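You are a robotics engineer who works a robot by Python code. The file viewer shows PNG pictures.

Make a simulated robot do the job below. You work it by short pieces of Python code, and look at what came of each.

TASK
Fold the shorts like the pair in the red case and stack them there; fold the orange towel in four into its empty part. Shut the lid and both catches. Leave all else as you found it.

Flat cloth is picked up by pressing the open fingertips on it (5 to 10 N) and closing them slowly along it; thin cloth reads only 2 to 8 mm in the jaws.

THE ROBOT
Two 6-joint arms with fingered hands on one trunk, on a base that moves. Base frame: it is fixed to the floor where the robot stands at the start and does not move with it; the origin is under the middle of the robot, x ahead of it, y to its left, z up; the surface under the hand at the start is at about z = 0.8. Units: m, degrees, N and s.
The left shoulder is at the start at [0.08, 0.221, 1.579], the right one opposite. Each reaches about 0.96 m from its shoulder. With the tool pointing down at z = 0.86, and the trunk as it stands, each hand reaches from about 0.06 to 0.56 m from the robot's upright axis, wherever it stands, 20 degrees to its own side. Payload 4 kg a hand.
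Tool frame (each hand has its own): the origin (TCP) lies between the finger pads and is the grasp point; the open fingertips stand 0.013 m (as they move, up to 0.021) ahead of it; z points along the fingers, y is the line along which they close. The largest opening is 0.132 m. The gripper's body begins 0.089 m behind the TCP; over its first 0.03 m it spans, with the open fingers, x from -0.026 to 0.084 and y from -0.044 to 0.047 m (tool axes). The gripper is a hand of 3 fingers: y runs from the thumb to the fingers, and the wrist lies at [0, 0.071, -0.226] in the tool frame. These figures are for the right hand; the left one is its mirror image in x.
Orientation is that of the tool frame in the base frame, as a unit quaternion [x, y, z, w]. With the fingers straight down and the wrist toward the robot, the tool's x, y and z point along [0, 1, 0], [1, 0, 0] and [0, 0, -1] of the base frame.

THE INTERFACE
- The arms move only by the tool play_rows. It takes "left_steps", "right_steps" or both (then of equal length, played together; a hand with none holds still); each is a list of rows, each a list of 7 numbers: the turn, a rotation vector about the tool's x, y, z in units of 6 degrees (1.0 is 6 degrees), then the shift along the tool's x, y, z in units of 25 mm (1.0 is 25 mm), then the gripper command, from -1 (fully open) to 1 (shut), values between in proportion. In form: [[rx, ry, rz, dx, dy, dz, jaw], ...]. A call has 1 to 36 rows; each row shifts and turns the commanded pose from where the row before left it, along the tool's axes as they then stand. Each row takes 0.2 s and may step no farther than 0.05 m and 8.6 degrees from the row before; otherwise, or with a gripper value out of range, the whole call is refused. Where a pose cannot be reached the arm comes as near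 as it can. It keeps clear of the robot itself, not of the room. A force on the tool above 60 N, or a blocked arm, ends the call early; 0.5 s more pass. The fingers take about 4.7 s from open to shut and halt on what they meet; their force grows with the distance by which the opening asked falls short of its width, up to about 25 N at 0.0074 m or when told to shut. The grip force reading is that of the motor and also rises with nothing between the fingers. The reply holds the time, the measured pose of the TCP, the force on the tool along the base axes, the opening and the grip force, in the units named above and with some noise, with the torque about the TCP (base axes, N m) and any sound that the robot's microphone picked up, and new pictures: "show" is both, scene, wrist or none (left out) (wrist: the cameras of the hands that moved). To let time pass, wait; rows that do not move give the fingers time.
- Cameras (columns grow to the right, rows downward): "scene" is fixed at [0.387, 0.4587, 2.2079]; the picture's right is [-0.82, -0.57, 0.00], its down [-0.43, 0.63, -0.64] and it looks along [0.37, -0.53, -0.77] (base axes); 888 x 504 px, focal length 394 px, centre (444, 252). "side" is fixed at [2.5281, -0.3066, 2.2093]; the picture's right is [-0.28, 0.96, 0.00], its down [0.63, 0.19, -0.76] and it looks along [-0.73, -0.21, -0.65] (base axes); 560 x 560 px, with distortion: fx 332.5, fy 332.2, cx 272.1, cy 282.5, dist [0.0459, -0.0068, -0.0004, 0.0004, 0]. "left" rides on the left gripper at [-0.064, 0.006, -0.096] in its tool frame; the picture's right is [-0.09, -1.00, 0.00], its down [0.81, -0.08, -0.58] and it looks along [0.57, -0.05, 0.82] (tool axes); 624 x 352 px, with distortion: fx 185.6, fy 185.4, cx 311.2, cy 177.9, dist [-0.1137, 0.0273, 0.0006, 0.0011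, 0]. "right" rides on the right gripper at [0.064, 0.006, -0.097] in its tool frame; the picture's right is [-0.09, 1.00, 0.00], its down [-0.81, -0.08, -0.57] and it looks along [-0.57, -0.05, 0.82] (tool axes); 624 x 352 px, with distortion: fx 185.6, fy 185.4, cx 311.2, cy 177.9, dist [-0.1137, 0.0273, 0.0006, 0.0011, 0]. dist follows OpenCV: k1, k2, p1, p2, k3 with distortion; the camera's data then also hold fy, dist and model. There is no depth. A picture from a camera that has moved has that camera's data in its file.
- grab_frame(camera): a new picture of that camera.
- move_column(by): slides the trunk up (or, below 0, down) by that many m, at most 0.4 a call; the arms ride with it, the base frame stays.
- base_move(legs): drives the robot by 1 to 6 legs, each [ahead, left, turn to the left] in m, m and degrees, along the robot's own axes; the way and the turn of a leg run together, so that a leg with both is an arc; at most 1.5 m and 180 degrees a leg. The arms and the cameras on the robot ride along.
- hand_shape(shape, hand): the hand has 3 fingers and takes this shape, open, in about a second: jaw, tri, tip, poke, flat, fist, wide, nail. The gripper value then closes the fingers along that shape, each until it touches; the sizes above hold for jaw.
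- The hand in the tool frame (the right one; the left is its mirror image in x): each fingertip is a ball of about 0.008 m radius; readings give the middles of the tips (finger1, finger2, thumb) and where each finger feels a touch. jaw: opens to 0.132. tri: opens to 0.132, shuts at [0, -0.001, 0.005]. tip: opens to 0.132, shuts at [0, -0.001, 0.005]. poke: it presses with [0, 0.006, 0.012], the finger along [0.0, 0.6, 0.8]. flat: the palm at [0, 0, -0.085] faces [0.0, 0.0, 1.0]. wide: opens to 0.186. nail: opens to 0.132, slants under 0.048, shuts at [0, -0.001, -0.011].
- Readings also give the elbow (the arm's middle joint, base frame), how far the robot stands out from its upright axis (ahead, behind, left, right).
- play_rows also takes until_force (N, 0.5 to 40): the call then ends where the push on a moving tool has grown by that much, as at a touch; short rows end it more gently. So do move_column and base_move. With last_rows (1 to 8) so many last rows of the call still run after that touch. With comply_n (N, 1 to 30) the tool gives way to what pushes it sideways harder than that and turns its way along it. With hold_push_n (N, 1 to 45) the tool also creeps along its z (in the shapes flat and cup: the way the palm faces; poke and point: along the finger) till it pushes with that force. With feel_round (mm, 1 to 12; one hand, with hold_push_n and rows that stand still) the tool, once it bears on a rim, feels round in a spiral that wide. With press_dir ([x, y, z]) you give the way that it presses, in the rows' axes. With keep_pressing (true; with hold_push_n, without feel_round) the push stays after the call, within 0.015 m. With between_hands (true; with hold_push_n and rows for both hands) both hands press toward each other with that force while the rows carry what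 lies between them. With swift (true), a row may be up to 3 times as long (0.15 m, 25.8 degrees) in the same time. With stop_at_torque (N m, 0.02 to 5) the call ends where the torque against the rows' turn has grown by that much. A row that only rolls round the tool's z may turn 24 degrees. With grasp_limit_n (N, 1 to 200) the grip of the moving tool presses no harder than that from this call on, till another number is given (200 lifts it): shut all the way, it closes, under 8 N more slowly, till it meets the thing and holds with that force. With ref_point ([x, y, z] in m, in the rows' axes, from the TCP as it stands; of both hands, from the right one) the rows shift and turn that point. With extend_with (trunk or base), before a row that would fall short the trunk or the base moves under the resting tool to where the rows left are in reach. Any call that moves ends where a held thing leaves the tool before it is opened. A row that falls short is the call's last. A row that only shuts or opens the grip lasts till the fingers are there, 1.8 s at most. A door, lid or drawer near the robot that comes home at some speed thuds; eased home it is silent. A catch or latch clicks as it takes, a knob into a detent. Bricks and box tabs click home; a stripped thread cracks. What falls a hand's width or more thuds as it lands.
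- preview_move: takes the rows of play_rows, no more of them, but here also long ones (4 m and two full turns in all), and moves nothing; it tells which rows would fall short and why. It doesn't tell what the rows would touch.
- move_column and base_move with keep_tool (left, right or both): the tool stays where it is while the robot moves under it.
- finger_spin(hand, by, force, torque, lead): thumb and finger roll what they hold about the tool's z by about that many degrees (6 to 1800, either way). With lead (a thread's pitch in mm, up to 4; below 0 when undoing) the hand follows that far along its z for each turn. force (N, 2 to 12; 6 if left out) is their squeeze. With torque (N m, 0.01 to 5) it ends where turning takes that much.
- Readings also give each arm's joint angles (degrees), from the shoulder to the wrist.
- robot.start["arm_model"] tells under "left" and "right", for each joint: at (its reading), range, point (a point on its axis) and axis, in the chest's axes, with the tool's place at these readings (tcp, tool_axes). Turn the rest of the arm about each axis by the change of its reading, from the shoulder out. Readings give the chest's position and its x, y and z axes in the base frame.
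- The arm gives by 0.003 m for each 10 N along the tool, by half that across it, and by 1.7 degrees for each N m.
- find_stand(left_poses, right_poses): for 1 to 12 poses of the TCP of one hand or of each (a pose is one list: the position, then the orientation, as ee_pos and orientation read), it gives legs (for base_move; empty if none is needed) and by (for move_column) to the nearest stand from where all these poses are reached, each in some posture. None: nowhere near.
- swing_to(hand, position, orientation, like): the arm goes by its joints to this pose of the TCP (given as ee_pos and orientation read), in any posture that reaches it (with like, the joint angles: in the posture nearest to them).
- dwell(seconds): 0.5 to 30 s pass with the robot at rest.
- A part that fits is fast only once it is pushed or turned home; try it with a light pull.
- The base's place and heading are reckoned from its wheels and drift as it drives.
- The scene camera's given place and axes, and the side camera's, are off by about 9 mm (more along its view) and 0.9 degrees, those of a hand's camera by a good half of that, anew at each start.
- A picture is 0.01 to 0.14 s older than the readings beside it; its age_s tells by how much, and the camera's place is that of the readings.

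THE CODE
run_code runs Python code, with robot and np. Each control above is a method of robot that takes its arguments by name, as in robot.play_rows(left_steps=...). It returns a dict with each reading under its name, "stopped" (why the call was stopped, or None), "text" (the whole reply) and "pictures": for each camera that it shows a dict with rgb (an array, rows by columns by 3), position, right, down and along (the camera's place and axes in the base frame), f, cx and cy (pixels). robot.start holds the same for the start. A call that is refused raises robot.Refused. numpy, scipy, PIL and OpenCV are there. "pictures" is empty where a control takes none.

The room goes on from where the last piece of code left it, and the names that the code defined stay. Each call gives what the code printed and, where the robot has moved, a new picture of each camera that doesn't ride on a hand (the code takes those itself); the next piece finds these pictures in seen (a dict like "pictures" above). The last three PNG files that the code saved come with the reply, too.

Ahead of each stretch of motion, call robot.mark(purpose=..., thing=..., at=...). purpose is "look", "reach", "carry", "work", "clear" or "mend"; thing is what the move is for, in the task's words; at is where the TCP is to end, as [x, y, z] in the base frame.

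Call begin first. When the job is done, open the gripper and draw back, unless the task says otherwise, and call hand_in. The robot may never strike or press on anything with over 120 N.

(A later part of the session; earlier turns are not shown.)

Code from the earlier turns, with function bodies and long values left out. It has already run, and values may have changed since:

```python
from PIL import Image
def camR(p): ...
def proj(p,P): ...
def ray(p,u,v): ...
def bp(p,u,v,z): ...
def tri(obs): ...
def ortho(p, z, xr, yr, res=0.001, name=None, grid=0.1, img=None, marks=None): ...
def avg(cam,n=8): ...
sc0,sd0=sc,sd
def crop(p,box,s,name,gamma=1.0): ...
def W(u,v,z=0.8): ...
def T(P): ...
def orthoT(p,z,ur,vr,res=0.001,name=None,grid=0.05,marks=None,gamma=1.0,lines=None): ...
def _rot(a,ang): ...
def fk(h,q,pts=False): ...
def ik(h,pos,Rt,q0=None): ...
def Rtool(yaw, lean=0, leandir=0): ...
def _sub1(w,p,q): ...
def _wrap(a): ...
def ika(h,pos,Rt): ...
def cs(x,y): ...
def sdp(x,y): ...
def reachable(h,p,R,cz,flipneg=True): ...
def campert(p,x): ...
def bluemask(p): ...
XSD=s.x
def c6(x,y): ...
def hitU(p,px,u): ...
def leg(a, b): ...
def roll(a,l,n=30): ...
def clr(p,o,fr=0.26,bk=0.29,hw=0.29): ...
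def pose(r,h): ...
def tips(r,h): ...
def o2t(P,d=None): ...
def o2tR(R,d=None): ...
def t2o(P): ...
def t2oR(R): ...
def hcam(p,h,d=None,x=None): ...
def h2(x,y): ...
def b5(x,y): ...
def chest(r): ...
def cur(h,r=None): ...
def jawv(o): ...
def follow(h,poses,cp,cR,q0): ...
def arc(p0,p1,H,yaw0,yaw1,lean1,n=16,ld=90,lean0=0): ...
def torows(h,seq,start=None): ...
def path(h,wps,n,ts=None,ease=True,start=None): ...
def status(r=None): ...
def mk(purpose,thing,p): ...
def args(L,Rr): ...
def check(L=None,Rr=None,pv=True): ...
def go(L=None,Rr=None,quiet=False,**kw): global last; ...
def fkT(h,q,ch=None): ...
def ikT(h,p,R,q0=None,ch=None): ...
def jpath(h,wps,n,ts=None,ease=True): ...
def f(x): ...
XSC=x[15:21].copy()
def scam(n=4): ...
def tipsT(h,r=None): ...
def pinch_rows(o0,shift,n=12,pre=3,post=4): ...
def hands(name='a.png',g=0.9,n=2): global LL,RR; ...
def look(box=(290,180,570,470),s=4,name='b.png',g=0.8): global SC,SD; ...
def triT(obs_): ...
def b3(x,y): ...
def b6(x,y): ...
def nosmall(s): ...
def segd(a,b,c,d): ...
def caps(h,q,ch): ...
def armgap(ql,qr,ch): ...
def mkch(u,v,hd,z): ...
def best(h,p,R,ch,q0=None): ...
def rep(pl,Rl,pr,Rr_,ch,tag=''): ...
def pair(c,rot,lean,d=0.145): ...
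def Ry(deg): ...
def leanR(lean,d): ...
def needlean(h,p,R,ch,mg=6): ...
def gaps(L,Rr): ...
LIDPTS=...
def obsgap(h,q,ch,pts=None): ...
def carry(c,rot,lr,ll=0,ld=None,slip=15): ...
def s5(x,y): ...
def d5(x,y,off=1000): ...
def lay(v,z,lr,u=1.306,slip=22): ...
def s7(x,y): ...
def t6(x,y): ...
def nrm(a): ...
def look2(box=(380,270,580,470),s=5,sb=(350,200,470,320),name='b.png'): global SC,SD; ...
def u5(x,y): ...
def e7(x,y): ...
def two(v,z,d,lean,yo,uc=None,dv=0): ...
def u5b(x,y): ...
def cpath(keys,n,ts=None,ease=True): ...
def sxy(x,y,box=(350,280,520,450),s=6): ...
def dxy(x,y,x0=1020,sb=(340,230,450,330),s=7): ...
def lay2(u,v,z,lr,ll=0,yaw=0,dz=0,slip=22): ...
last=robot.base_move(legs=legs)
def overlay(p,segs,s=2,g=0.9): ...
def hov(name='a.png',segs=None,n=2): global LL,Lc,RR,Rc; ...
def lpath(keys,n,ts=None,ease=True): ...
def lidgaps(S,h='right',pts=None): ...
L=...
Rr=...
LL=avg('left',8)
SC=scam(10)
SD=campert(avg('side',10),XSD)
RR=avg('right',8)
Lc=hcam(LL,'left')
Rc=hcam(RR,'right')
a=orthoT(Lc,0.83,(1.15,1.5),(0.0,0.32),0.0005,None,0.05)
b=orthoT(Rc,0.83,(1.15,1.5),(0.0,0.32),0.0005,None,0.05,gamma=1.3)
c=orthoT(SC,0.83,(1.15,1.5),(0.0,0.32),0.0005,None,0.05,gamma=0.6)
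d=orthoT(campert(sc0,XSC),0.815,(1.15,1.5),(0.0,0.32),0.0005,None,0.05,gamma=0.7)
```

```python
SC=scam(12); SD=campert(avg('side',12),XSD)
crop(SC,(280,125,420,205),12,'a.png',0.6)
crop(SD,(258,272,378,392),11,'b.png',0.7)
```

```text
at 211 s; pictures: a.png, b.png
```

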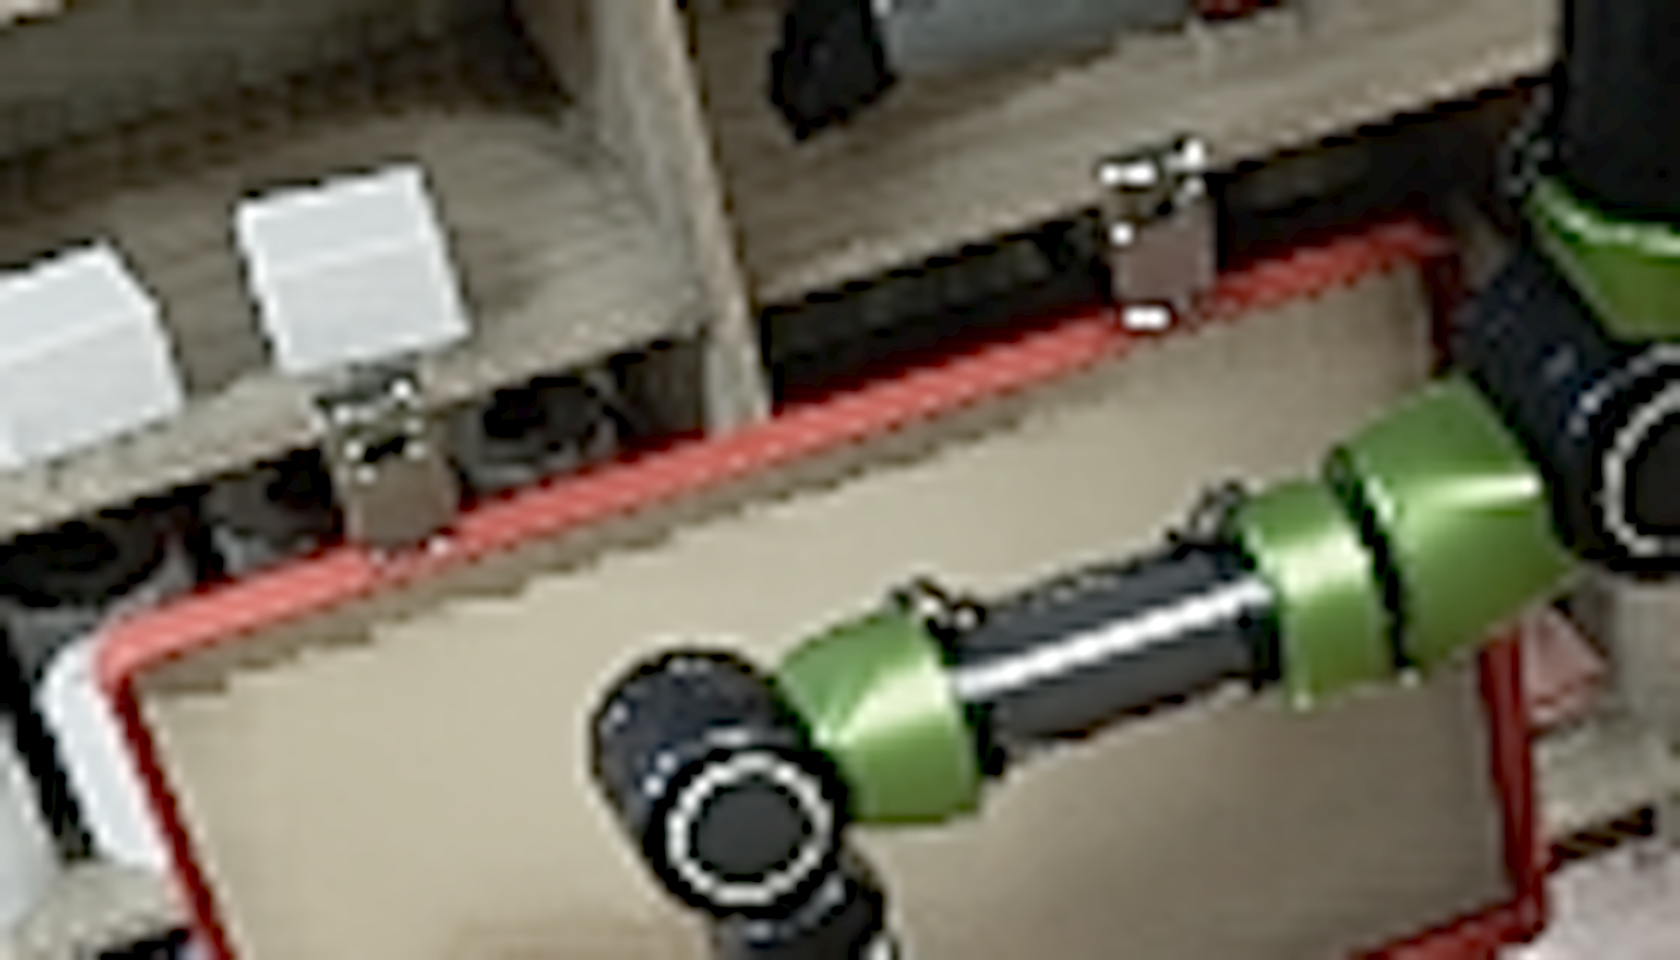

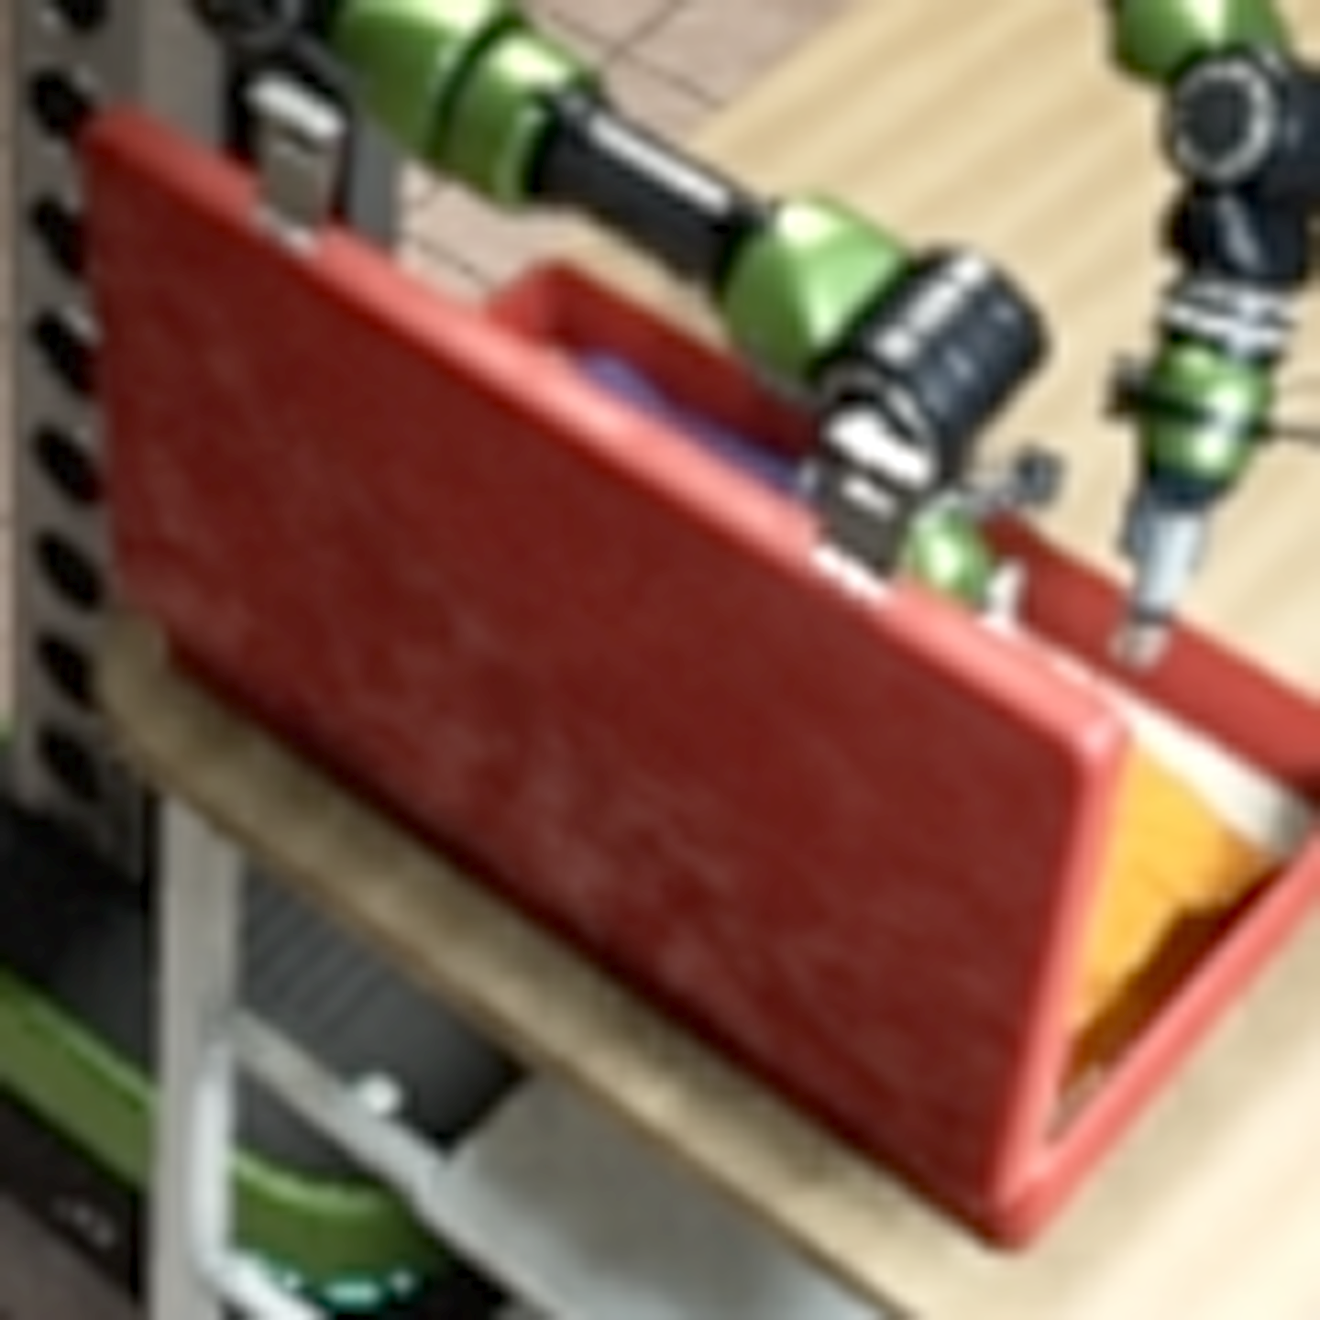

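```python
s_=lambda x,y: sxy(x,y,(280,125,420,205),12); d_=lambda x,y: dxy(x,y,0,(258,272,378,392),11)
for nm,a,b in [('R top',(1152,160),(297,103)),('L top',(368,392),(880,443)),('R root',(1165,292),(290,228)),('L root',(400,535),(855,572)),('lid R corner',(1440,235),(115,122)),('lid L corner',(108,655),(1105,728))]:
    print(nm,triT([(SC,*s_(*a)),(SD,*d_(*b))]))
HG=np.array([1.487,0.865])
def lidpose(th,rad=0.362,off=0.012,a=0,v=0.112):
    t=np.radians(th); r=np.array([-np.cos(t),0,np.sin(t)]); n=np.array([np.sin(t),0,np.cos(t)]); ev=np.array([0,1.,0])
    p=np.array([HG[0],v,HG[1]])+rad*r+off*n
    z=np.cos(np.radians(a))*ev-np.sin(np.radians(a))*r
    return p,np.stack([np.cross(n,z),n,z],1)
res=[]
for u0 in (1.1,1.18,1.26):
  for v0 in (-0.125,-0.2,-0.3,-0.4,-0.48):
    for z in (1.584,1.5,1.42):
      for a in (0,20,40):
        ch=mkch(u0,v0,91.5,z); ms=[]
        for th in (98,80,60,40,20,0):
            q,m=best('right',*lidpose(th,a=a),ch); ms.append(round(m))
        res.append((min(ms),u0,v0,z,a,ms))
res.sort(reverse=True)
for r_ in res[:25]: print(r_)
print([r_ for r_ in res if r_[1]==1.18 and r_[2]==-0.125])
```

```text
R top (array([1.5329, 0.1103, 1.2525]), array([0.0011, 0.0011]))
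L top (array([1.5377, 0.3883, 1.2551]), array([0.0001, 0.0001]))
R root (array([1.5389, 0.1128, 1.1931]), array([0.0034, 0.0034]))
L root (array([1.5432, 0.3916, 1.1939]), array([0., 0.]))
lid R corner (array([1.5307, 0.0084, 1.185 ]), array([0.0042, 0.0042]))
lid L corner (array([1.5396, 0.4951, 1.187 ]), array([0.0002, 0.0002]))
(23, 1.1, -0.48, 1.5, 0, [30, 28, 23, 31, 51, 61])
(22, 1.18, -0.48, 1.5, 0, [34, 23, 22, 35, 58, 49])
(20, 1.26, -0.48, 1.5, 0, [28, 20, 24, 41, 61, 24])
(20, 1.1, -0.4, 1.584, 0, [20, 31, 26, 37, 51, 40])
(16, 1.1, -0.48, 1.5, 20, [20, 21, 16, 28, 54, 47])
(15, 1.18, -0.48, 1.5, 20, [27, 15, 17, 34, 54, 17])
(13, 1.18, -0.48, 1.42, 0, [25, 14, 13, 24, 44, 64])
(13, 1.1, -0.4, 1.5, 0, [22, 19, 13, 22, 43, 58])
(13, 1.1, -0.48, 1.42, 0, [31, 20, 13, 20, 37, 62])
(12, 1.18, -0.4, 1.5, 0, [25, 13, 12, 26, 49, 55])
(11, 1.26, -0.48, 1.42, 0, [18, 11, 15, 30, 53, 57])
(11, 1.18, -0.3, 1.584, 0, [11, 18, 18, 33, 43, 37])
(10, 1.26, -0.4, 1.5, 0, [18, 10, 15, 32, 52, 45])
(9, 1.18, -0.48, 1.42, 20, [22, 9, 10, 25, 44, 50])
(9, 1.1, -0.48, 1.42, 20, [19, 15, 9, 19, 41, 53])
(7, 1.26, -0.48, 1.42, 20, [14, 7, 14, 33, 42, 33])
(5, 1.1, -0.3, 1.584, 0, [5, 14, 19, 27, 41, 46])
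(5, 1.1, -0.3, 1.5, 0, [8, 11, 5, 14, 36, 46])
(5, 1.1, -0.4, 1.5, 20, [13, 10, 5, 18, 45, 55])
(4, 1.18, -0.3, 1.5, 0, [13, 4, 4, 18, 42, 39])
(4, 1.18, -0.4, 1.5, 20, [19, 4, 6, 24, 48, 44])
(4, 1.18, -0.48, 1.42, 40, [8, 4, 7, 17, 27, 23])
(2, 1.18, -0.4, 1.42, 0, [16, 3, 2, 14, 35, 55])
(2, 1.1, -0.4, 1.42, 0, [23, 10, 2, 10, 29, 53])
(2, 1.1, -0.48, 1.42, 40, [5, 2, 5, 17, 29, 39])
[(-21, 1.18, -0.125, 1.584, 0, [-21, -15, -6, -8, 1, 4]), (-26, 1.18, -0.125, 1.5, 0, [-25, -26, -15, -9, 1, 4]), (-31, 1.18, -0.125, 1.42, 40, [-15, -31, -26, -10, -5, 3]), (-32, 1.18, -0.125, 1.42, 20, [-15, -32, -25, 2, 6, 9]), (-34, 1.18, -0.125, 1.5, 20, [-26, -34, -25, 2, 7, 9]), (-36, 1.18, -0.125, 1.42, 0, [-15, -36, -25, -9, 1, 4]), (-38, 1.18, -0.125, 1.5, 40, [-27, -38, -16, 3, 5, 16]), (-99, 1.18, -0.125, 1.584, 40, [-33, -26, -4, 14, 16, -99]), (-99, 1.18, -0.125, 1.584, 20, [-32, -22, -15, 2, 7, -99])]
at 211 s; pictures: none, as the robot has not moved
```

```python
HG=np.array([1.491,0.112,0.866])
def rotv(deg): return _rot(np.array([0,-1.,0]),np.radians(deg))   # positive = closing
def hasppose(cl,a=10,root=(1.540,0.112,1.193),tilt=5,dist=0.034,dv=0.0):
    t=np.radians(tilt); r=np.array([-np.sin(t),0,np.cos(t)]); n=np.array([np.cos(t),0,np.sin(t)]); ev=np.array([0,1.,0])
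    p=np.array(root)+dist*r+dv*ev; z=np.cos(np.radians(a))*ev-np.sin(np.radians(a))*r
    R=np.stack([np.cross(n,z),n,z],1); Q=rotv(cl)
    return HG+Q@(p-HG),Q@R
print(hasppose(96))
for st in [(1.178,-0.38,1.584),(1.14,-0.38,1.584),(1.10,-0.40,1.584),(1.178,-0.44,1.54),(1.14,-0.46,1.52),(1.178,-0.48,1.5)]:
  for a in (0,10):
    ch=mkch(st[0],st[1],91.5,st[2]); print(st,a)
    for cl in (0,16,32,48,64,80,96):
        q,m=best('right',*hasppose(cl,a),ch); print('   ',cl,round(m),None if q is None else q.round())
```

```text
(array([1.12729412, 0.112     , 0.87406326]), array([[-0.96671406, -0.190809  ,  0.17045777],
       [ 0.17364818,  0.        ,  0.98480775],
       [-0.18791018,  0.98162718,  0.03313363]]))
(1.178, -0.38, 1.584) 0
    0 26 [ 50. -16.   0. 115.  86. -89.   6.]
    16 21 [ 31. -26.   0. 126.  72. -71.  -1.]
    32 20 [  1. -31.   0. 127.  47. -43.   7.]
    48 30 [-27. -26.   0. 117.  -3. -32.  49.]
    64 48 [-44. -17.   0.  99. -37. -39.  75.]
    80 55 [-52.  -5.   0.  73. -55. -45.  88.]
    96 -99 None
(1.178, -0.38, 1.584) 10
    0 24 [ 49. -15.   0. 121.  79. -91.  19.]
    16 15 [ 27. -26.   0. 132.  61. -71.  16.]
    32 16 [ -6. -30.   0. 131.  27. -46.  34.]
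    48 28 [-34. -24.   0. 119. -17. -44.  69.]
    64 49 [-48. -13.   0.  98. -40. -52.  85.]
    80 52 [-55.   0.   0.  68. -55. -56.  97.]
    96 -99 None
(1.14, -0.38, 1.584) 0
    0 21 [ 55. -11.   0. 111.  87. -94.   6.]
    16 23 [ 39. -23.   0. 124.  74. -79.  -2.]
    32 21 [ 13. -30.   0. 126.  55. -52.  -2.]
    48 28 [-18. -29.   0. 119.  13. -32.  30.]
    64 45 [-37. -21.   0. 102. -32. -35.  67.]
    80 57 [-47.  -9.   0.  77. -54. -42.  85.]
    96 30 [-52.  10.   0.  32. -77. -45. 108.]
(1.14, -0.38, 1.584) 10
    0 20 [ 54. -10.   0. 117.  80. -95.  19.]
    16 17 [ 36. -23.   0. 130.  64. -79.  13.]
    32 16 [  5. -30.   0. 131.  38. -52.  21.]
    48 26 [-25. -27.   0. 121.  -8. -42.  57.]
    64 45 [-43. -17.   0. 102. -38. -48.  80.]
    80 55 [-52.  -5.   0.  73. -54. -53.  94.]
    96 -99 None
(1.1, -0.4, 1.584) 0
    0 20 [ 56.  -4.   0. 105.  88. -95.   7.]
    16 28 [ 43. -16.   0. 119.  75. -83.  -2.]
    32 24 [ 22. -25.   0. 123.  58. -61.  -6.]
    48 29 [ -5. -27.   0. 118.  30. -37.   9.]
    64 44 [-26. -21.   0. 103. -18. -30.  49.]
    80 55 [-38. -11.   0.  79. -51. -35.  77.]
    96 36 [-44.   6.   0.  38. -80. -40. 104.]
(1.1, -0.4, 1.584) 10
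    0 18 [ 55.  -4.   0. 111.  81. -97.  19.]
    16 22 [ 41. -16.   0. 125.  65. -84.  12.]
    32 18 [ 16. -26.   0. 129.  44. -60.  13.]
    48 26 [-13. -26.   0. 121.   7. -42.  39.]
    64 44 [-33. -19.   0. 103. -31. -42.  69.]
    80 59 [-44.  -7.   0.  76. -54. -47.  88.]
    96 -99 None
(1.178, -0.44, 1.54) 0
    0 31 [ 42.  -8.   0. 116.  84. -82.  15.]
    16 21 [ 25. -16.   0. 126.  66. -69.  12.]
    32 20 [  1. -20.   0. 127.  40. -51.  18.]
    48 28 [-21. -18.   0. 119.   5. -42.  38.]
    64 45 [-36. -11.   0. 102. -25. -42.  58.]
    80 63 [-44.  -2.   0.  78. -46. -44.  73.]
    96 35 [-48.  15.   0.  37. -70. -45.  95.]
(1.178, -0.44, 1.54) 10
    0 26 [ 41.  -6.   0. 121.  76. -85.  29.]
    16 16 [ 22. -15.   0. 131.  55. -72.  28.]
    32 16 [ -4. -18.   0. 131.  25. -57.  38.]
    48 27 [-27. -15.   0. 120.  -8. -52.  57.]
    64 46 [-40.  -8.   0. 101. -32. -54.  71.]
    80 59 [-48.   3.   0.  73. -50. -55.  84.]
    96 -99 None
(1.14, -0.46, 1.52) 0
    0 30 [ 45.  -1.   0. 112.  84. -85.  18.]
    16 23 [ 30. -10.   0. 124.  67. -75.  14.]
    32 20 [  9. -16.   0. 127.  45. -60.  15.]
    48 26 [-12. -16.   0. 121.  16. -47.  27.]
    64 41 [-28. -12.   0. 106. -15. -43.  45.]
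    80 61 [-37.  -5.   0.  84. -40. -42.  62.]
    96 49 [-42.   8.   0.  51. -65. -43.  82.]
(1.14, -0.46, 1.52) 10
    0 27 [ 44.   1.   0. 117.  77. -88.  31.]
    16 18 [ 27.  -8.   0. 129.  57. -79.  29.]
    32 16 [  4. -14.   0. 131.  31. -65.  33.]
    48 24 [-18. -14.   0. 123.   1. -55.  46.]
    64 42 [-33.  -9.   0. 105. -25. -53.  61.]
    80 62 [-41.  -0.   0.  80. -46. -53.  75.]
    96 36 [-45.  16.   0.  38. -68. -51.  96.]
(1.178, -0.48, 1.5) 0
    0 31 [ 38.  -2.   0. 116.  81. -79.  22.]
    16 21 [ 22.  -8.   0. 126.  62. -70.  21.]
    32 19 [  1. -12.   0. 128.  37. -58.  24.]
    48 27 [-18. -11.   0. 120.   8. -50.  36.]
    64 43 [-32.  -7.   0. 104. -18. -47.  49.]
    80 65 [-40.   1.   0.  82. -40. -46.  62.]
    96 46 [-44.  13.   0.  48. -62. -45.  80.]
(1.178, -0.48, 1.5) 10
    0 26 [ 37.   1.   0. 121.  73. -84.  36.]
    16 16 [ 19.  -6.   0. 131.  51. -75.  36.]
    32 16 [ -4.  -9.   0. 131.  24. -65.  42.]
    48 26 [-23.  -8.   0. 121.  -4. -59.  52.]
    64 44 [-36.  -3.   0. 103. -27. -57.  63.]
    80 59 [-43.   5.   0.  77. -45. -56.  75.]
    96 29 [-47.  22.   0.  31. -67. -52.  97.]
at 211 s; pictures: none, as the robot has not moved
```

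```python
print(LIDPTS.min(0),LIDPTS.max(0),len(LIDPTS))
ch=mkch(1.13,-0.43,91.7,1.53)
for cl in (0,16,32,48,64,80,96):
    q,m=best('right',*hasppose(cl,6),ch); print('   ',cl,round(m),None if q is None else q.round())
for dv in (-0.03,-0.06,-0.09,-0.14):
    q,m=best('right',*hasppose(0,6,dv=dv),ch); print(' dv',dv,round(m),None if q is None else q.round())
# left pressing poses
for st in [(1.13,-0.16,1.53),(1.13,-0.2,1.53),(1.05,-0.16,1.53),(1.13,-0.43,1.53)]:
    ch=mkch(st[0],st[1],91.7,st[2]); print(st)
    for yaw,l1,l2 in [(90,30,0),(90,30,15),(90,30,30),(90,45,15),(110,35,10),(180,30,0),(270,30,0),(240,30,0)]:
        R=leanR(l2,90)@leanR(l1,0)@Rtool(yaw)
        o=[]
        for p in [(1.14,0.112,0.83),(1.11,0.112,0.90),(1.14,0.39,0.83),(1.11,0.39,0.90)]:
            q,m=best('left',p,R,ch); o.append(round(m))
        print('  ',yaw,l1,l2,o)
```

```text
[1.47 0.   0.87] [1.54  0.505 1.26 ] 766
    0 24 [ 49.  -3.   0. 117.  82. -91.  24.]
    16 18 [ 33. -13.   0. 129.  64. -80.  19.]
    32 15 [  9. -20.   0. 132.  40. -62.  21.]
    48 22 [-15. -21.   0. 125.   6. -49.  39.]
    64 39 [-33. -15.   0. 108. -24. -47.  59.]
    80 60 [-42.  -6.   0.  84. -46. -49.  74.]
    96 46 [-46.   8.   0.  48. -67. -50.  92.]
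 dv -0.03 21 [ 53.  -6.   0. 120.  83. -94.  23.]
 dv -0.06 17 [ 57.  -9.   0. 122.  85. -98.  23.]
 dv -0.09 12 [  62.  -11.    0.  125.   87. -103.   22.]
 dv -0.14 4 [  71.  -14.    0.  127.   90. -111.   22.]
(1.13, -0.16, 1.53)
   90 30 0 [11, -1, -99, 7]
   90 30 15 [25, 12, 29, 11]
   90 30 30 [43, 30, 36, 21]
   90 45 15 [23, 10, -99, 12]
   110 35 10 [21, 9, -99, 10]
   180 30 0 [47, 37, -99, 33]
   270 30 0 [40, 33, 1, 5]
   240 30 0 [32, 24, 49, 32]
(1.13, -0.2, 1.53)
   90 30 0 [9, -3, -99, -99]
   90 30 15 [22, 10, -99, 15]
   90 30 30 [39, 26, 36, 23]
   90 45 15 [21, 8, -99, 20]
   110 35 10 [19, 7, -99, 18]
   180 30 0 [45, 35, -99, 35]
   270 30 0 [44, 28, -6, 2]
   240 30 0 [35, 26, 37, 35]
(1.05, -0.16, 1.53)
   90 30 0 [19, 7, -99, -99]
   90 30 15 [32, 20, -99, 17]
   90 30 30 [47, 36, 41, 27]
   90 45 15 [33, 21, -99, 19]
   110 35 10 [32, 21, -99, 18]
   180 30 0 [52, 45, -99, 42]
   270 30 0 [48, 39, 21, 20]
   240 30 0 [24, 7, 43, 23]
(1.13, -0.43, 1.53)
   90 30 0 [-99, 5, -99, -99]
   90 30 15 [27, 10, -99, -99]
   90 30 30 [35, 21, -99, -99]
   90 45 15 [-99, 12, -99, -99]
   110 35 10 [-99, 9, -99, -99]
   180 30 0 [15, 33, -99, -99]
   270 30 0 [2, 5, -99, -99]
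   240 30 0 [48, 31, -99, -99]
at 211 s; pictures: none, as the robot has not moved
```

```python
res=[]
for u0 in (1.04,1.08,1.12):
  for v0 in (-0.38,-0.41,-0.44):
    for z in (1.55,1.52,1.49):
        ch=mkch(u0,v0,91.7,z)
        m1=min([best('right',*hasppose(cl,6),ch)[1] for cl in (0,24,36,96)]+[best('right',*hasppose(0,6,dv=-0.07),ch)[1]])
        m2={}
        for yaw in (250,270):
            R=leanR(28,0)@Rtool(yaw); m2[yaw]=round(min(best('left',p,R,ch)[1] for p in [(1.14,0.112,0.828),(1.11,0.112,0.91)]))
        m3=round(best('right',(1.29,0.12,0.905),Rtool(0,15,90),ch)[1])
        res.append((min(round(m1),m2[270],m3),round(m1),m2,m3,u0,v0,z))
res.sort(key=lambda a:-a[0])
for r_ in res[:12]: print(r_)
```

```text
(13, 13, {250: 8, 270: 14}, 34, 1.08, -0.44, 1.55)
(13, 13, {250: 2, 270: 17}, 30, 1.08, -0.44, 1.52)
(12, 12, {250: -2, 270: 18}, 26, 1.08, -0.44, 1.49)
(12, 12, {250: 4, 270: 12}, 29, 1.12, -0.44, 1.49)
(11, 11, {250: 6, 270: 12}, 32, 1.12, -0.41, 1.52)
(10, 10, {250: 1, 270: 23}, 30, 1.04, -0.44, 1.55)
(10, 10, {250: -4, 270: 24}, 26, 1.04, -0.44, 1.52)
(10, 10, {250: -8, 270: 25}, 23, 1.04, -0.44, 1.49)
(9, 9, {250: 5, 270: 18}, 33, 1.08, -0.41, 1.55)
(9, 9, {250: 0, 270: 19}, 29, 1.08, -0.41, 1.52)
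(9, 9, {250: -4, 270: 21}, 25, 1.08, -0.41, 1.49)
(8, 12, {250: 11, 270: 8}, 36, 1.12, -0.41, 1.55)
at 211 s; pictures: none, as the robot has not moved
```

```python
for st in [(1.10,-0.42,1.53),(1.10,-0.36,1.53),(1.10,-0.30,1.53)]:
    ch=mkch(st[0],st[1],91.7,st[2]); print(st)
    for yaw,l1,l2 in [(270,20,0),(270,28,0),(270,28,15),(255,25,0),(240,25,0),(90,28,25),(110,28,25)]:
        R=leanR(l2,90)@leanR(l1,0)@Rtool(yaw)
        for p in [(1.14,0.112,0.828),(1.11,0.112,0.91)]:
            s=ika('left',ch[1].T@(np.array(p)-ch[0]),ch[1].T@R)
            print('  ',yaw,l1,l2,p,[(round(m),q.round().astype(int).tolist()) for q,m in s if m>-15])
print([ (j['range']) for j in robot.start['arm_model']['left']['joints']] if 'joints' in robot.start['arm_model']['left'] else robot.start['arm_model']['left'])
```

```text
(1.1, -0.42, 1.53)
   270 20 0 (1.14, 0.112, 0.828) [(28, [-27, 12, 0, 62, -4, -30, -144]), (-12, [-27, 12, 0, 62, 176, 30, 36])]
   270 20 0 (1.11, 0.112, 0.91) [(21, [-23, 6, 0, 83, 1, -46, -151])]
   270 28 0 (1.14, 0.112, 0.828) [(15, [-24, 11, 0, 61, 13, -25, -157]), (-3, [-24, 11, 0, 61, -167, 25, 23])]
   270 28 0 (1.11, 0.112, 0.91) [(14, [-20, 5, 0, 83, 13, -42, -158]), (-3, [-20, 5, 0, 83, -167, 42, 22])]
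   270 28 15 (1.14, 0.112, 0.828) [(25, [-26, 5, 0, 64, -2, -8, -147]), (-14, [-26, 5, 0, 64, 178, 8, 33])]
   270 28 15 (1.11, 0.112, 0.91) [(13, [-22, -2, 0, 86, 9, -24, -159]), (-7, [-22, -2, 0, 86, -171, 24, 21])]
   255 25 0 (1.14, 0.112, 0.828) [(1, [-23, 11, 0, 60, 32, -25, 171]), (16, [-23, 11, 0, 60, -148, 25, -9])]
   255 25 0 (1.11, 0.112, 0.91) [(-7, [-19, 5, 0, 82, 25, -40, 179]), (9, [-19, 5, 0, 82, -155, 40, -1])]
   240 25 0 (1.14, 0.112, 0.828) [(36, [-20, 12, 0, 58, 56, -29, 136]), (40, [-20, 12, 0, 58, -124, 29, -44])]
   240 25 0 (1.11, 0.112, 0.91) [(19, [-16, 6, 0, 80, 42, -43, 153]), (26, [-16, 6, 0, 80, -138, 43, -27])]
   90 28 25 (1.14, 0.112, 0.828) [(33, [-21, 19, 0, 51, 26, -82, -2]), (-6, [-21, 19, 0, 51, -154, 82, 178])]
   90 28 25 (1.11, 0.112, 0.91) [(17, [-18, 13, 0, 75, 26, -98, 2]), (-6, [-18, 13, 0, 75, -154, 98, -178])]
   110 28 25 (1.14, 0.112, 0.828) [(35, [-19, 19, 0, 49, 39, -80, 8]), (0, [-19, 19, 0, 49, -141, 80, -172])]
   110 28 25 (1.11, 0.112, 0.91) [(19, [-15, 12, 0, 73, 38, -96, 16]), (8, [-15, 12, 0, 73, -142, 96, -164])]
(1.1, -0.36, 1.53)
   270 20 0 (1.14, 0.112, 0.828) [(34, [-31, 3, 0, 73, -9, -33, -138]), (-7, [-31, 3, 0, 73, 171, 33, 42])]
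   270 20 0 (1.11, 0.112, 0.91) [(26, [-27, -2, 0, 93, -3, -47, -146]), (-13, [-27, -2, 0, 93, 177, 47, 34])]
   270 28 0 (1.14, 0.112, 0.828) [(23, [-27, 1, 0, 73, 6, -27, -149]), (-10, [-27, 1, 0, 73, -174, 27, 31])]
   270 28 0 (1.11, 0.112, 0.91) [(19, [-23, -4, 0, 93, 9, -42, -153]), (-7, [-23, -4, 0, 93, -171, 42, 27])]
   270 28 15 (1.14, 0.112, 0.828) [(49, [-31, -4, 0, 74, -24, -10, -123]), (8, [-31, -4, 0, 74, 156, 10, 57])]
   270 28 15 (1.11, 0.112, 0.91) [(23, [-26, -10, 0, 94, 0, -24, -149])]
   255 25 0 (1.14, 0.112, 0.828) [(-7, [-26, 2, 0, 72, 25, -25, -179]), (9, [-26, 2, 0, 72, -155, 25, 1])]
   255 25 0 (1.11, 0.112, 0.91) [(-4, [-22, -4, 0, 92, 21, -40, -176]), (5, [-22, -4, 0, 92, -159, 40, 4])]
   240 25 0 (1.14, 0.112, 0.828) [(28, [-23, 2, 0, 70, 50, -29, 144]), (34, [-23, 2, 0, 70, -130, 29, -36])]
   240 25 0 (1.11, 0.112, 0.91) [(15, [-19, -3, 0, 90, 39, -42, 157]), (23, [-19, -3, 0, 90, -141, 42, -23])]
   90 28 25 (1.14, 0.112, 0.828) [(31, [-24, 8, 0, 66, 27, -84, 2]), (-6, [-24, 8, 0, 66, -153, 84, -178])]
   90 28 25 (1.11, 0.112, 0.91) [(15, [-20, 3, 0, 86, 26, -100, 5]), (-3, [-20, 3, 0, 86, -154, 100, -175])]
   110 28 25 (1.14, 0.112, 0.828) [(33, [-21, 8, 0, 64, 39, -82, 12]), (4, [-21, 8, 0, 64, -141, 82, -168])]
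   110 28 25 (1.11, 0.112, 0.91) [(18, [-17, 3, 0, 85, 38, -97, 19]), (11, [-17, 3, 0, 85, -142, 97, -161])]
(1.1, -0.3, 1.53)
   270 20 0 (1.14, 0.112, 0.828) [(43, [-36, -5, 0, 82, -15, -35, -129]), (-1, [-36, -5, 0, 82, 165, 35, 51])]
   270 20 0 (1.11, 0.112, 0.91) [(32, [-31, -10, 0, 101, -7, -47, -140]), (-9, [-31, -10, 0, 101, 173, 47, 40])]
   270 28 0 (1.14, 0.112, 0.828) [(33, [-32, -7, 0, 82, -1, -27, -139]), (-15, [-32, -7, 0, 82, 179, 27, 41])]
   270 28 0 (1.11, 0.112, 0.91) [(25, [-27, -12, 0, 101, 5, -41, -147]), (-11, [-27, -12, 0, 101, -175, 41, 33])]
   270 28 15 (1.14, 0.112, 0.828) [(55, [-37, -11, 0, 81, -45, -13, -99]), (29, [-37, -11, 0, 81, 135, 13, 81])]
   270 28 15 (1.11, 0.112, 0.91) [(37, [-31, -18, 0, 101, -12, -23, -135]), (-4, [-31, -18, 0, 101, 168, 23, 45])]
   255 25 0 (1.14, 0.112, 0.828) [(3, [-31, -7, 0, 81, 17, -24, -169]), (1, [-31, -7, 0, 81, -163, 24, 11])]
   255 25 0 (1.11, 0.112, 0.91) [(1, [-25, -12, 0, 100, 17, -39, -171]), (1, [-25, -12, 0, 100, -163, 39, 9])]
   240 25 0 (1.14, 0.112, 0.828) [(21, [-27, -7, 0, 79, 45, -26, 151]), (29, [-27, -7, 0, 79, -135, 26, -29])]
   240 25 0 (1.11, 0.112, 0.91) [(11, [-22, -12, 0, 99, 36, -40, 161]), (20, [-22, -12, 0, 99, -144, 40, -19])]
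   90 28 25 (1.14, 0.112, 0.828) [(31, [-28, -1, 0, 77, 27, -84, 6]), (-2, [-28, -1, 0, 77, -153, 84, -174])]
   90 28 25 (1.11, 0.112, 0.91) [(16, [-23, -5, 0, 96, 27, -99, 8]), (0, [-23, -5, 0, 96, -153, 99, -172])]
   110 28 25 (1.14, 0.112, 0.828) [(33, [-24, -1, 0, 75, 40, -82, 16]), (8, [-24, -1, 0, 75, -140, 82, -164])]
   110 28 25 (1.11, 0.112, 0.91) [(19, [-20, -6, 0, 95, 39, -96, 21]), (13, [-20, -6, 0, 95, -141, 96, -159])]
{'at': [39.47, 11.28, 0.0, 72.87, -26.62, -114.54, -44.0], 'range': [[-107.0, 107.0], [-66.0, 124.0], [0.0, 0.0], [2.0, 147.0], [-164.0, 164.0], [-115.0, 115.0], [-172.0, 172.0]], 'point': [[0.0757, 0.2197, 0.1041], [0.076, 0.2198, 0.0005], [0.0933, 0.2338, -0.1098], [0.1623, 0.2903, -0.3596], [0.2435, 0.3571, -0.4082], [0.4221, 0.5042, -0.4314], [0.3773, 0.5042, -0.4851]], 'axis': [[-0.0025, -0.0007, 1.0], [0.6357, -0.7719, 0.0011], [0.0, 0.0, 0.0], [0.6357, -0.7719, 0.0011], [-0.7682, -0.6324, 0.0995], [0.5342, -0.7188, -0.4449], [0.6401, 0.0001, 0.7683]], 'slides': [False, False, False, False, False, False, False], 'tcp': [0.3522, 0.5042, -0.6572], 'tool_axes': [[-0.0006, 1.0, 0.0004], [1.0, 0.0006, 0.0035], [0.0035, 0.0004, -1.0]]}
at 211 s; pictures: none, as the robot has not moved
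```

```python
RP=leanR(25,90)@leanR(28,0)@Rtool(95)
for st in [(1.10,-0.38,1.584),(1.12,-0.36,1.584),(1.10,-0.36,1.584),(1.12,-0.38,1.584),(1.11,-0.42,1.53)]:
    ch=mkch(st[0],st[1],91.7,st[2])
    for a in (0,5):
        o=[best('right',*hasppose(cl,a),ch) for cl in (0,24,36,96,98)]+[best('right',*hasppose(0,a,dv=-0.06,dist=0.05),ch)]
        print(st,a,[round(m) for q,m in o],[None if q is None else round(q[3]) for q,m in o])
    o=[best('left',p,RP,ch) for p in [(1.15,0.112,0.825),(1.11,0.112,0.91)]]; print('   left',[(round(m),None if q is None else round(q[3])) for q,m in o])
```

```text
(1.1, -0.38, 1.584) 0 [17, 23, 22, 39, 30, 8] [107, 124, 125, 41, 32, 113]
(1.1, -0.38, 1.584) 5 [16, 20, 20, 33, 14, 7] [110, 127, 127, 35, 16, 116]
   left [(36, 38), (24, 71)]
(1.12, -0.36, 1.584) 0 [16, 20, 20, 39, 29, 6] [111, 127, 127, 41, 31, 117]
(1.12, -0.36, 1.584) 5 [15, 17, 18, 31, -99, 5] [114, 130, 129, 33, None, 120]
   left [(41, 48), (23, 76)]
(1.1, -0.36, 1.584) 0 [14, 21, 21, 42, 34, 5] [108, 126, 126, 44, 36, 114]
(1.1, -0.36, 1.584) 5 [14, 18, 18, 36, 24, 4] [111, 129, 129, 38, 26, 117]
   left [(43, 45), (24, 75)]
(1.12, -0.38, 1.584) 0 [19, 22, 22, 35, 23, 10] [109, 125, 125, 37, 25, 116]
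(1.12, -0.38, 1.584) 5 [18, 19, 19, 26, -99, 9] [112, 128, 128, 28, None, 119]
   left [(39, 41), (23, 72)]
(1.11, -0.42, 1.53) 0 [23, 18, 17, 56, 51, 15] [112, 129, 130, 58, 53, 120]
(1.11, -0.42, 1.53) 5 [22, 15, 15, 52, 45, 14] [115, 132, 132, 54, 47, 122]
   left [(34, 49), (16, 75)]
at 211 s; pictures: none, as the robot has not moved
```

```python
cp,cR=chest(last); hd=np.degrees(np.arctan2(cR[1,0],cR[0,0])); print(cp,hd,tipsT('right'))
legs=[leg((cp[0],cp[1]-0.002,hd),(1.112,-0.38,hd))]; print(legs)
mk('reach','lid of the red case',cur('right')[0]+[-0.066,-0.253,0])
last=robot.base_move(legs=legs); status(); print(chest(last))
hov('a.png')
```

```text
[ 1.17686431 -0.12709484  1.5834    ] 91.68044573713523 [array([1.37863128, 0.41569164, 0.94984289]), array([1.40141126, 0.40889038, 0.94654209]), array([1.37108811, 0.36022875, 0.92190548])]
[[-0.24889509725550119, 0.07219423177972074, 0.0]]
t=213.6 stopped=None
left T[1.1591 0.1431 0.933 ] y[-0.92 -0.4  -0.  ] z[ 0. -0. -1.] F[-0.6  0.5  0.3] open 0.0437 gf 0.1 q[-28.1, 13.5, 0.0, 71.5, 30.2, -56.4, 129.0]
right T[1.3147 0.1434 0.9389] y[0.3  0.84 0.45] z[ 0.01  0.47 -0.88] F[-0.4  0.8 -1.2] open 0.0437 gf 0.0 q[2.1, 0.0, 0.0, 90.2, 10.6, -100.6, 16.0]

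(array([ 1.114932  , -0.36948411,  1.5834    ]), array([[-3.63597130e-02, -9.99335615e-01,  6.61747317e-04],
       [ 9.99335615e-01, -3.63597130e-02,  2.92610500e-03],
       [-2.90000000e-03,  8.00000000e-04,  1.00000000e+00]]))
at 214 s; pictures: scene, side, a.png
```

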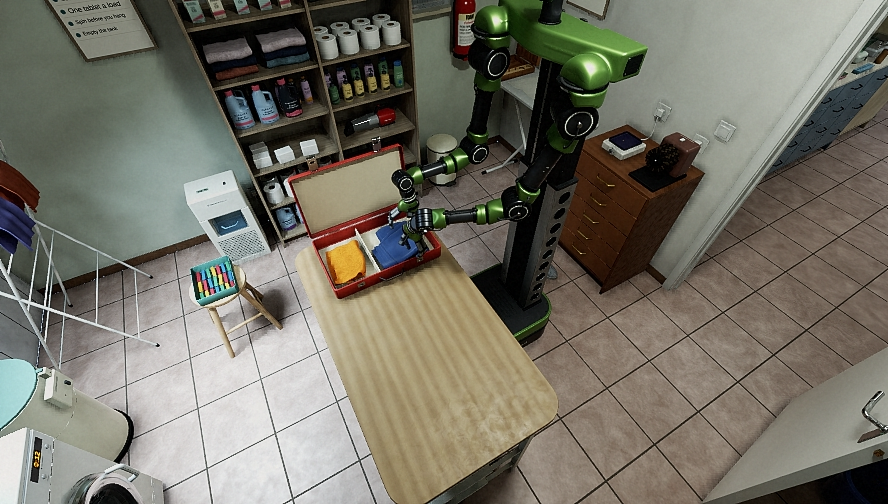

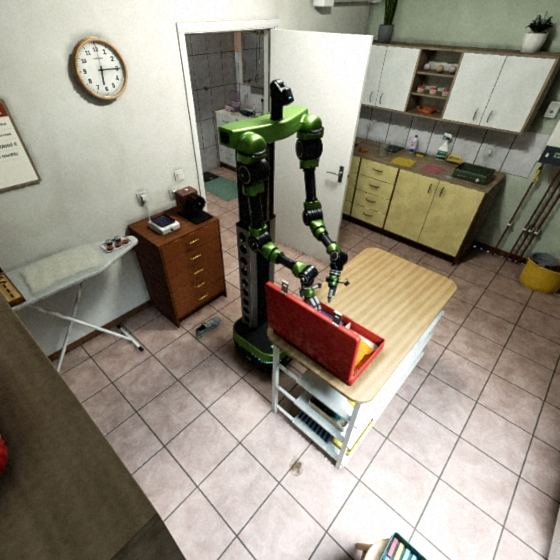

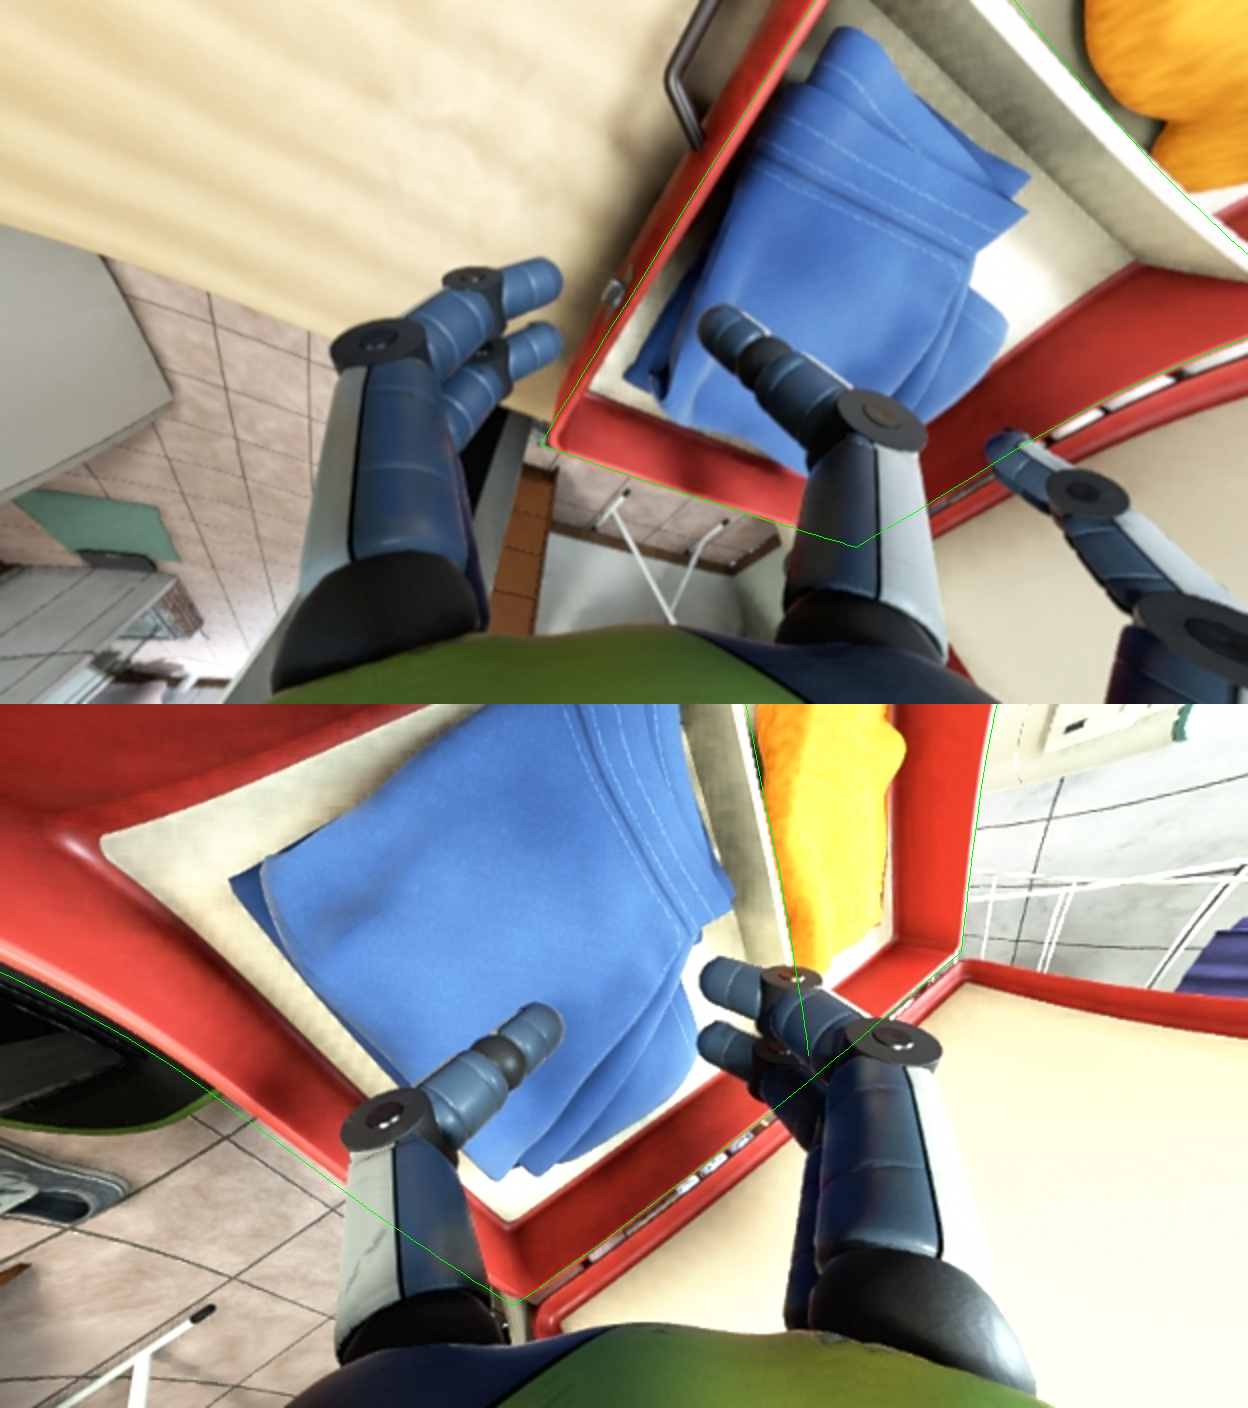

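```python
SC=scam(10); crop(SC,(305,215,445,305),11,'a.png',0.65)
a=orthoT(Lc,0.864,(1.12,1.56),(-0.03,0.36),0.0005,None,0.05)
b=orthoT(Rc,0.864,(1.12,1.56),(-0.03,0.53),0.0005,None,0.05)
Image.fromarray(np.hstack([a,b])).save('b.png')
crop(LL,(270,110,350,190),12,'c.png',0.7)
```

```text
at 214 s; pictures: a.png, b.png, c.png
```

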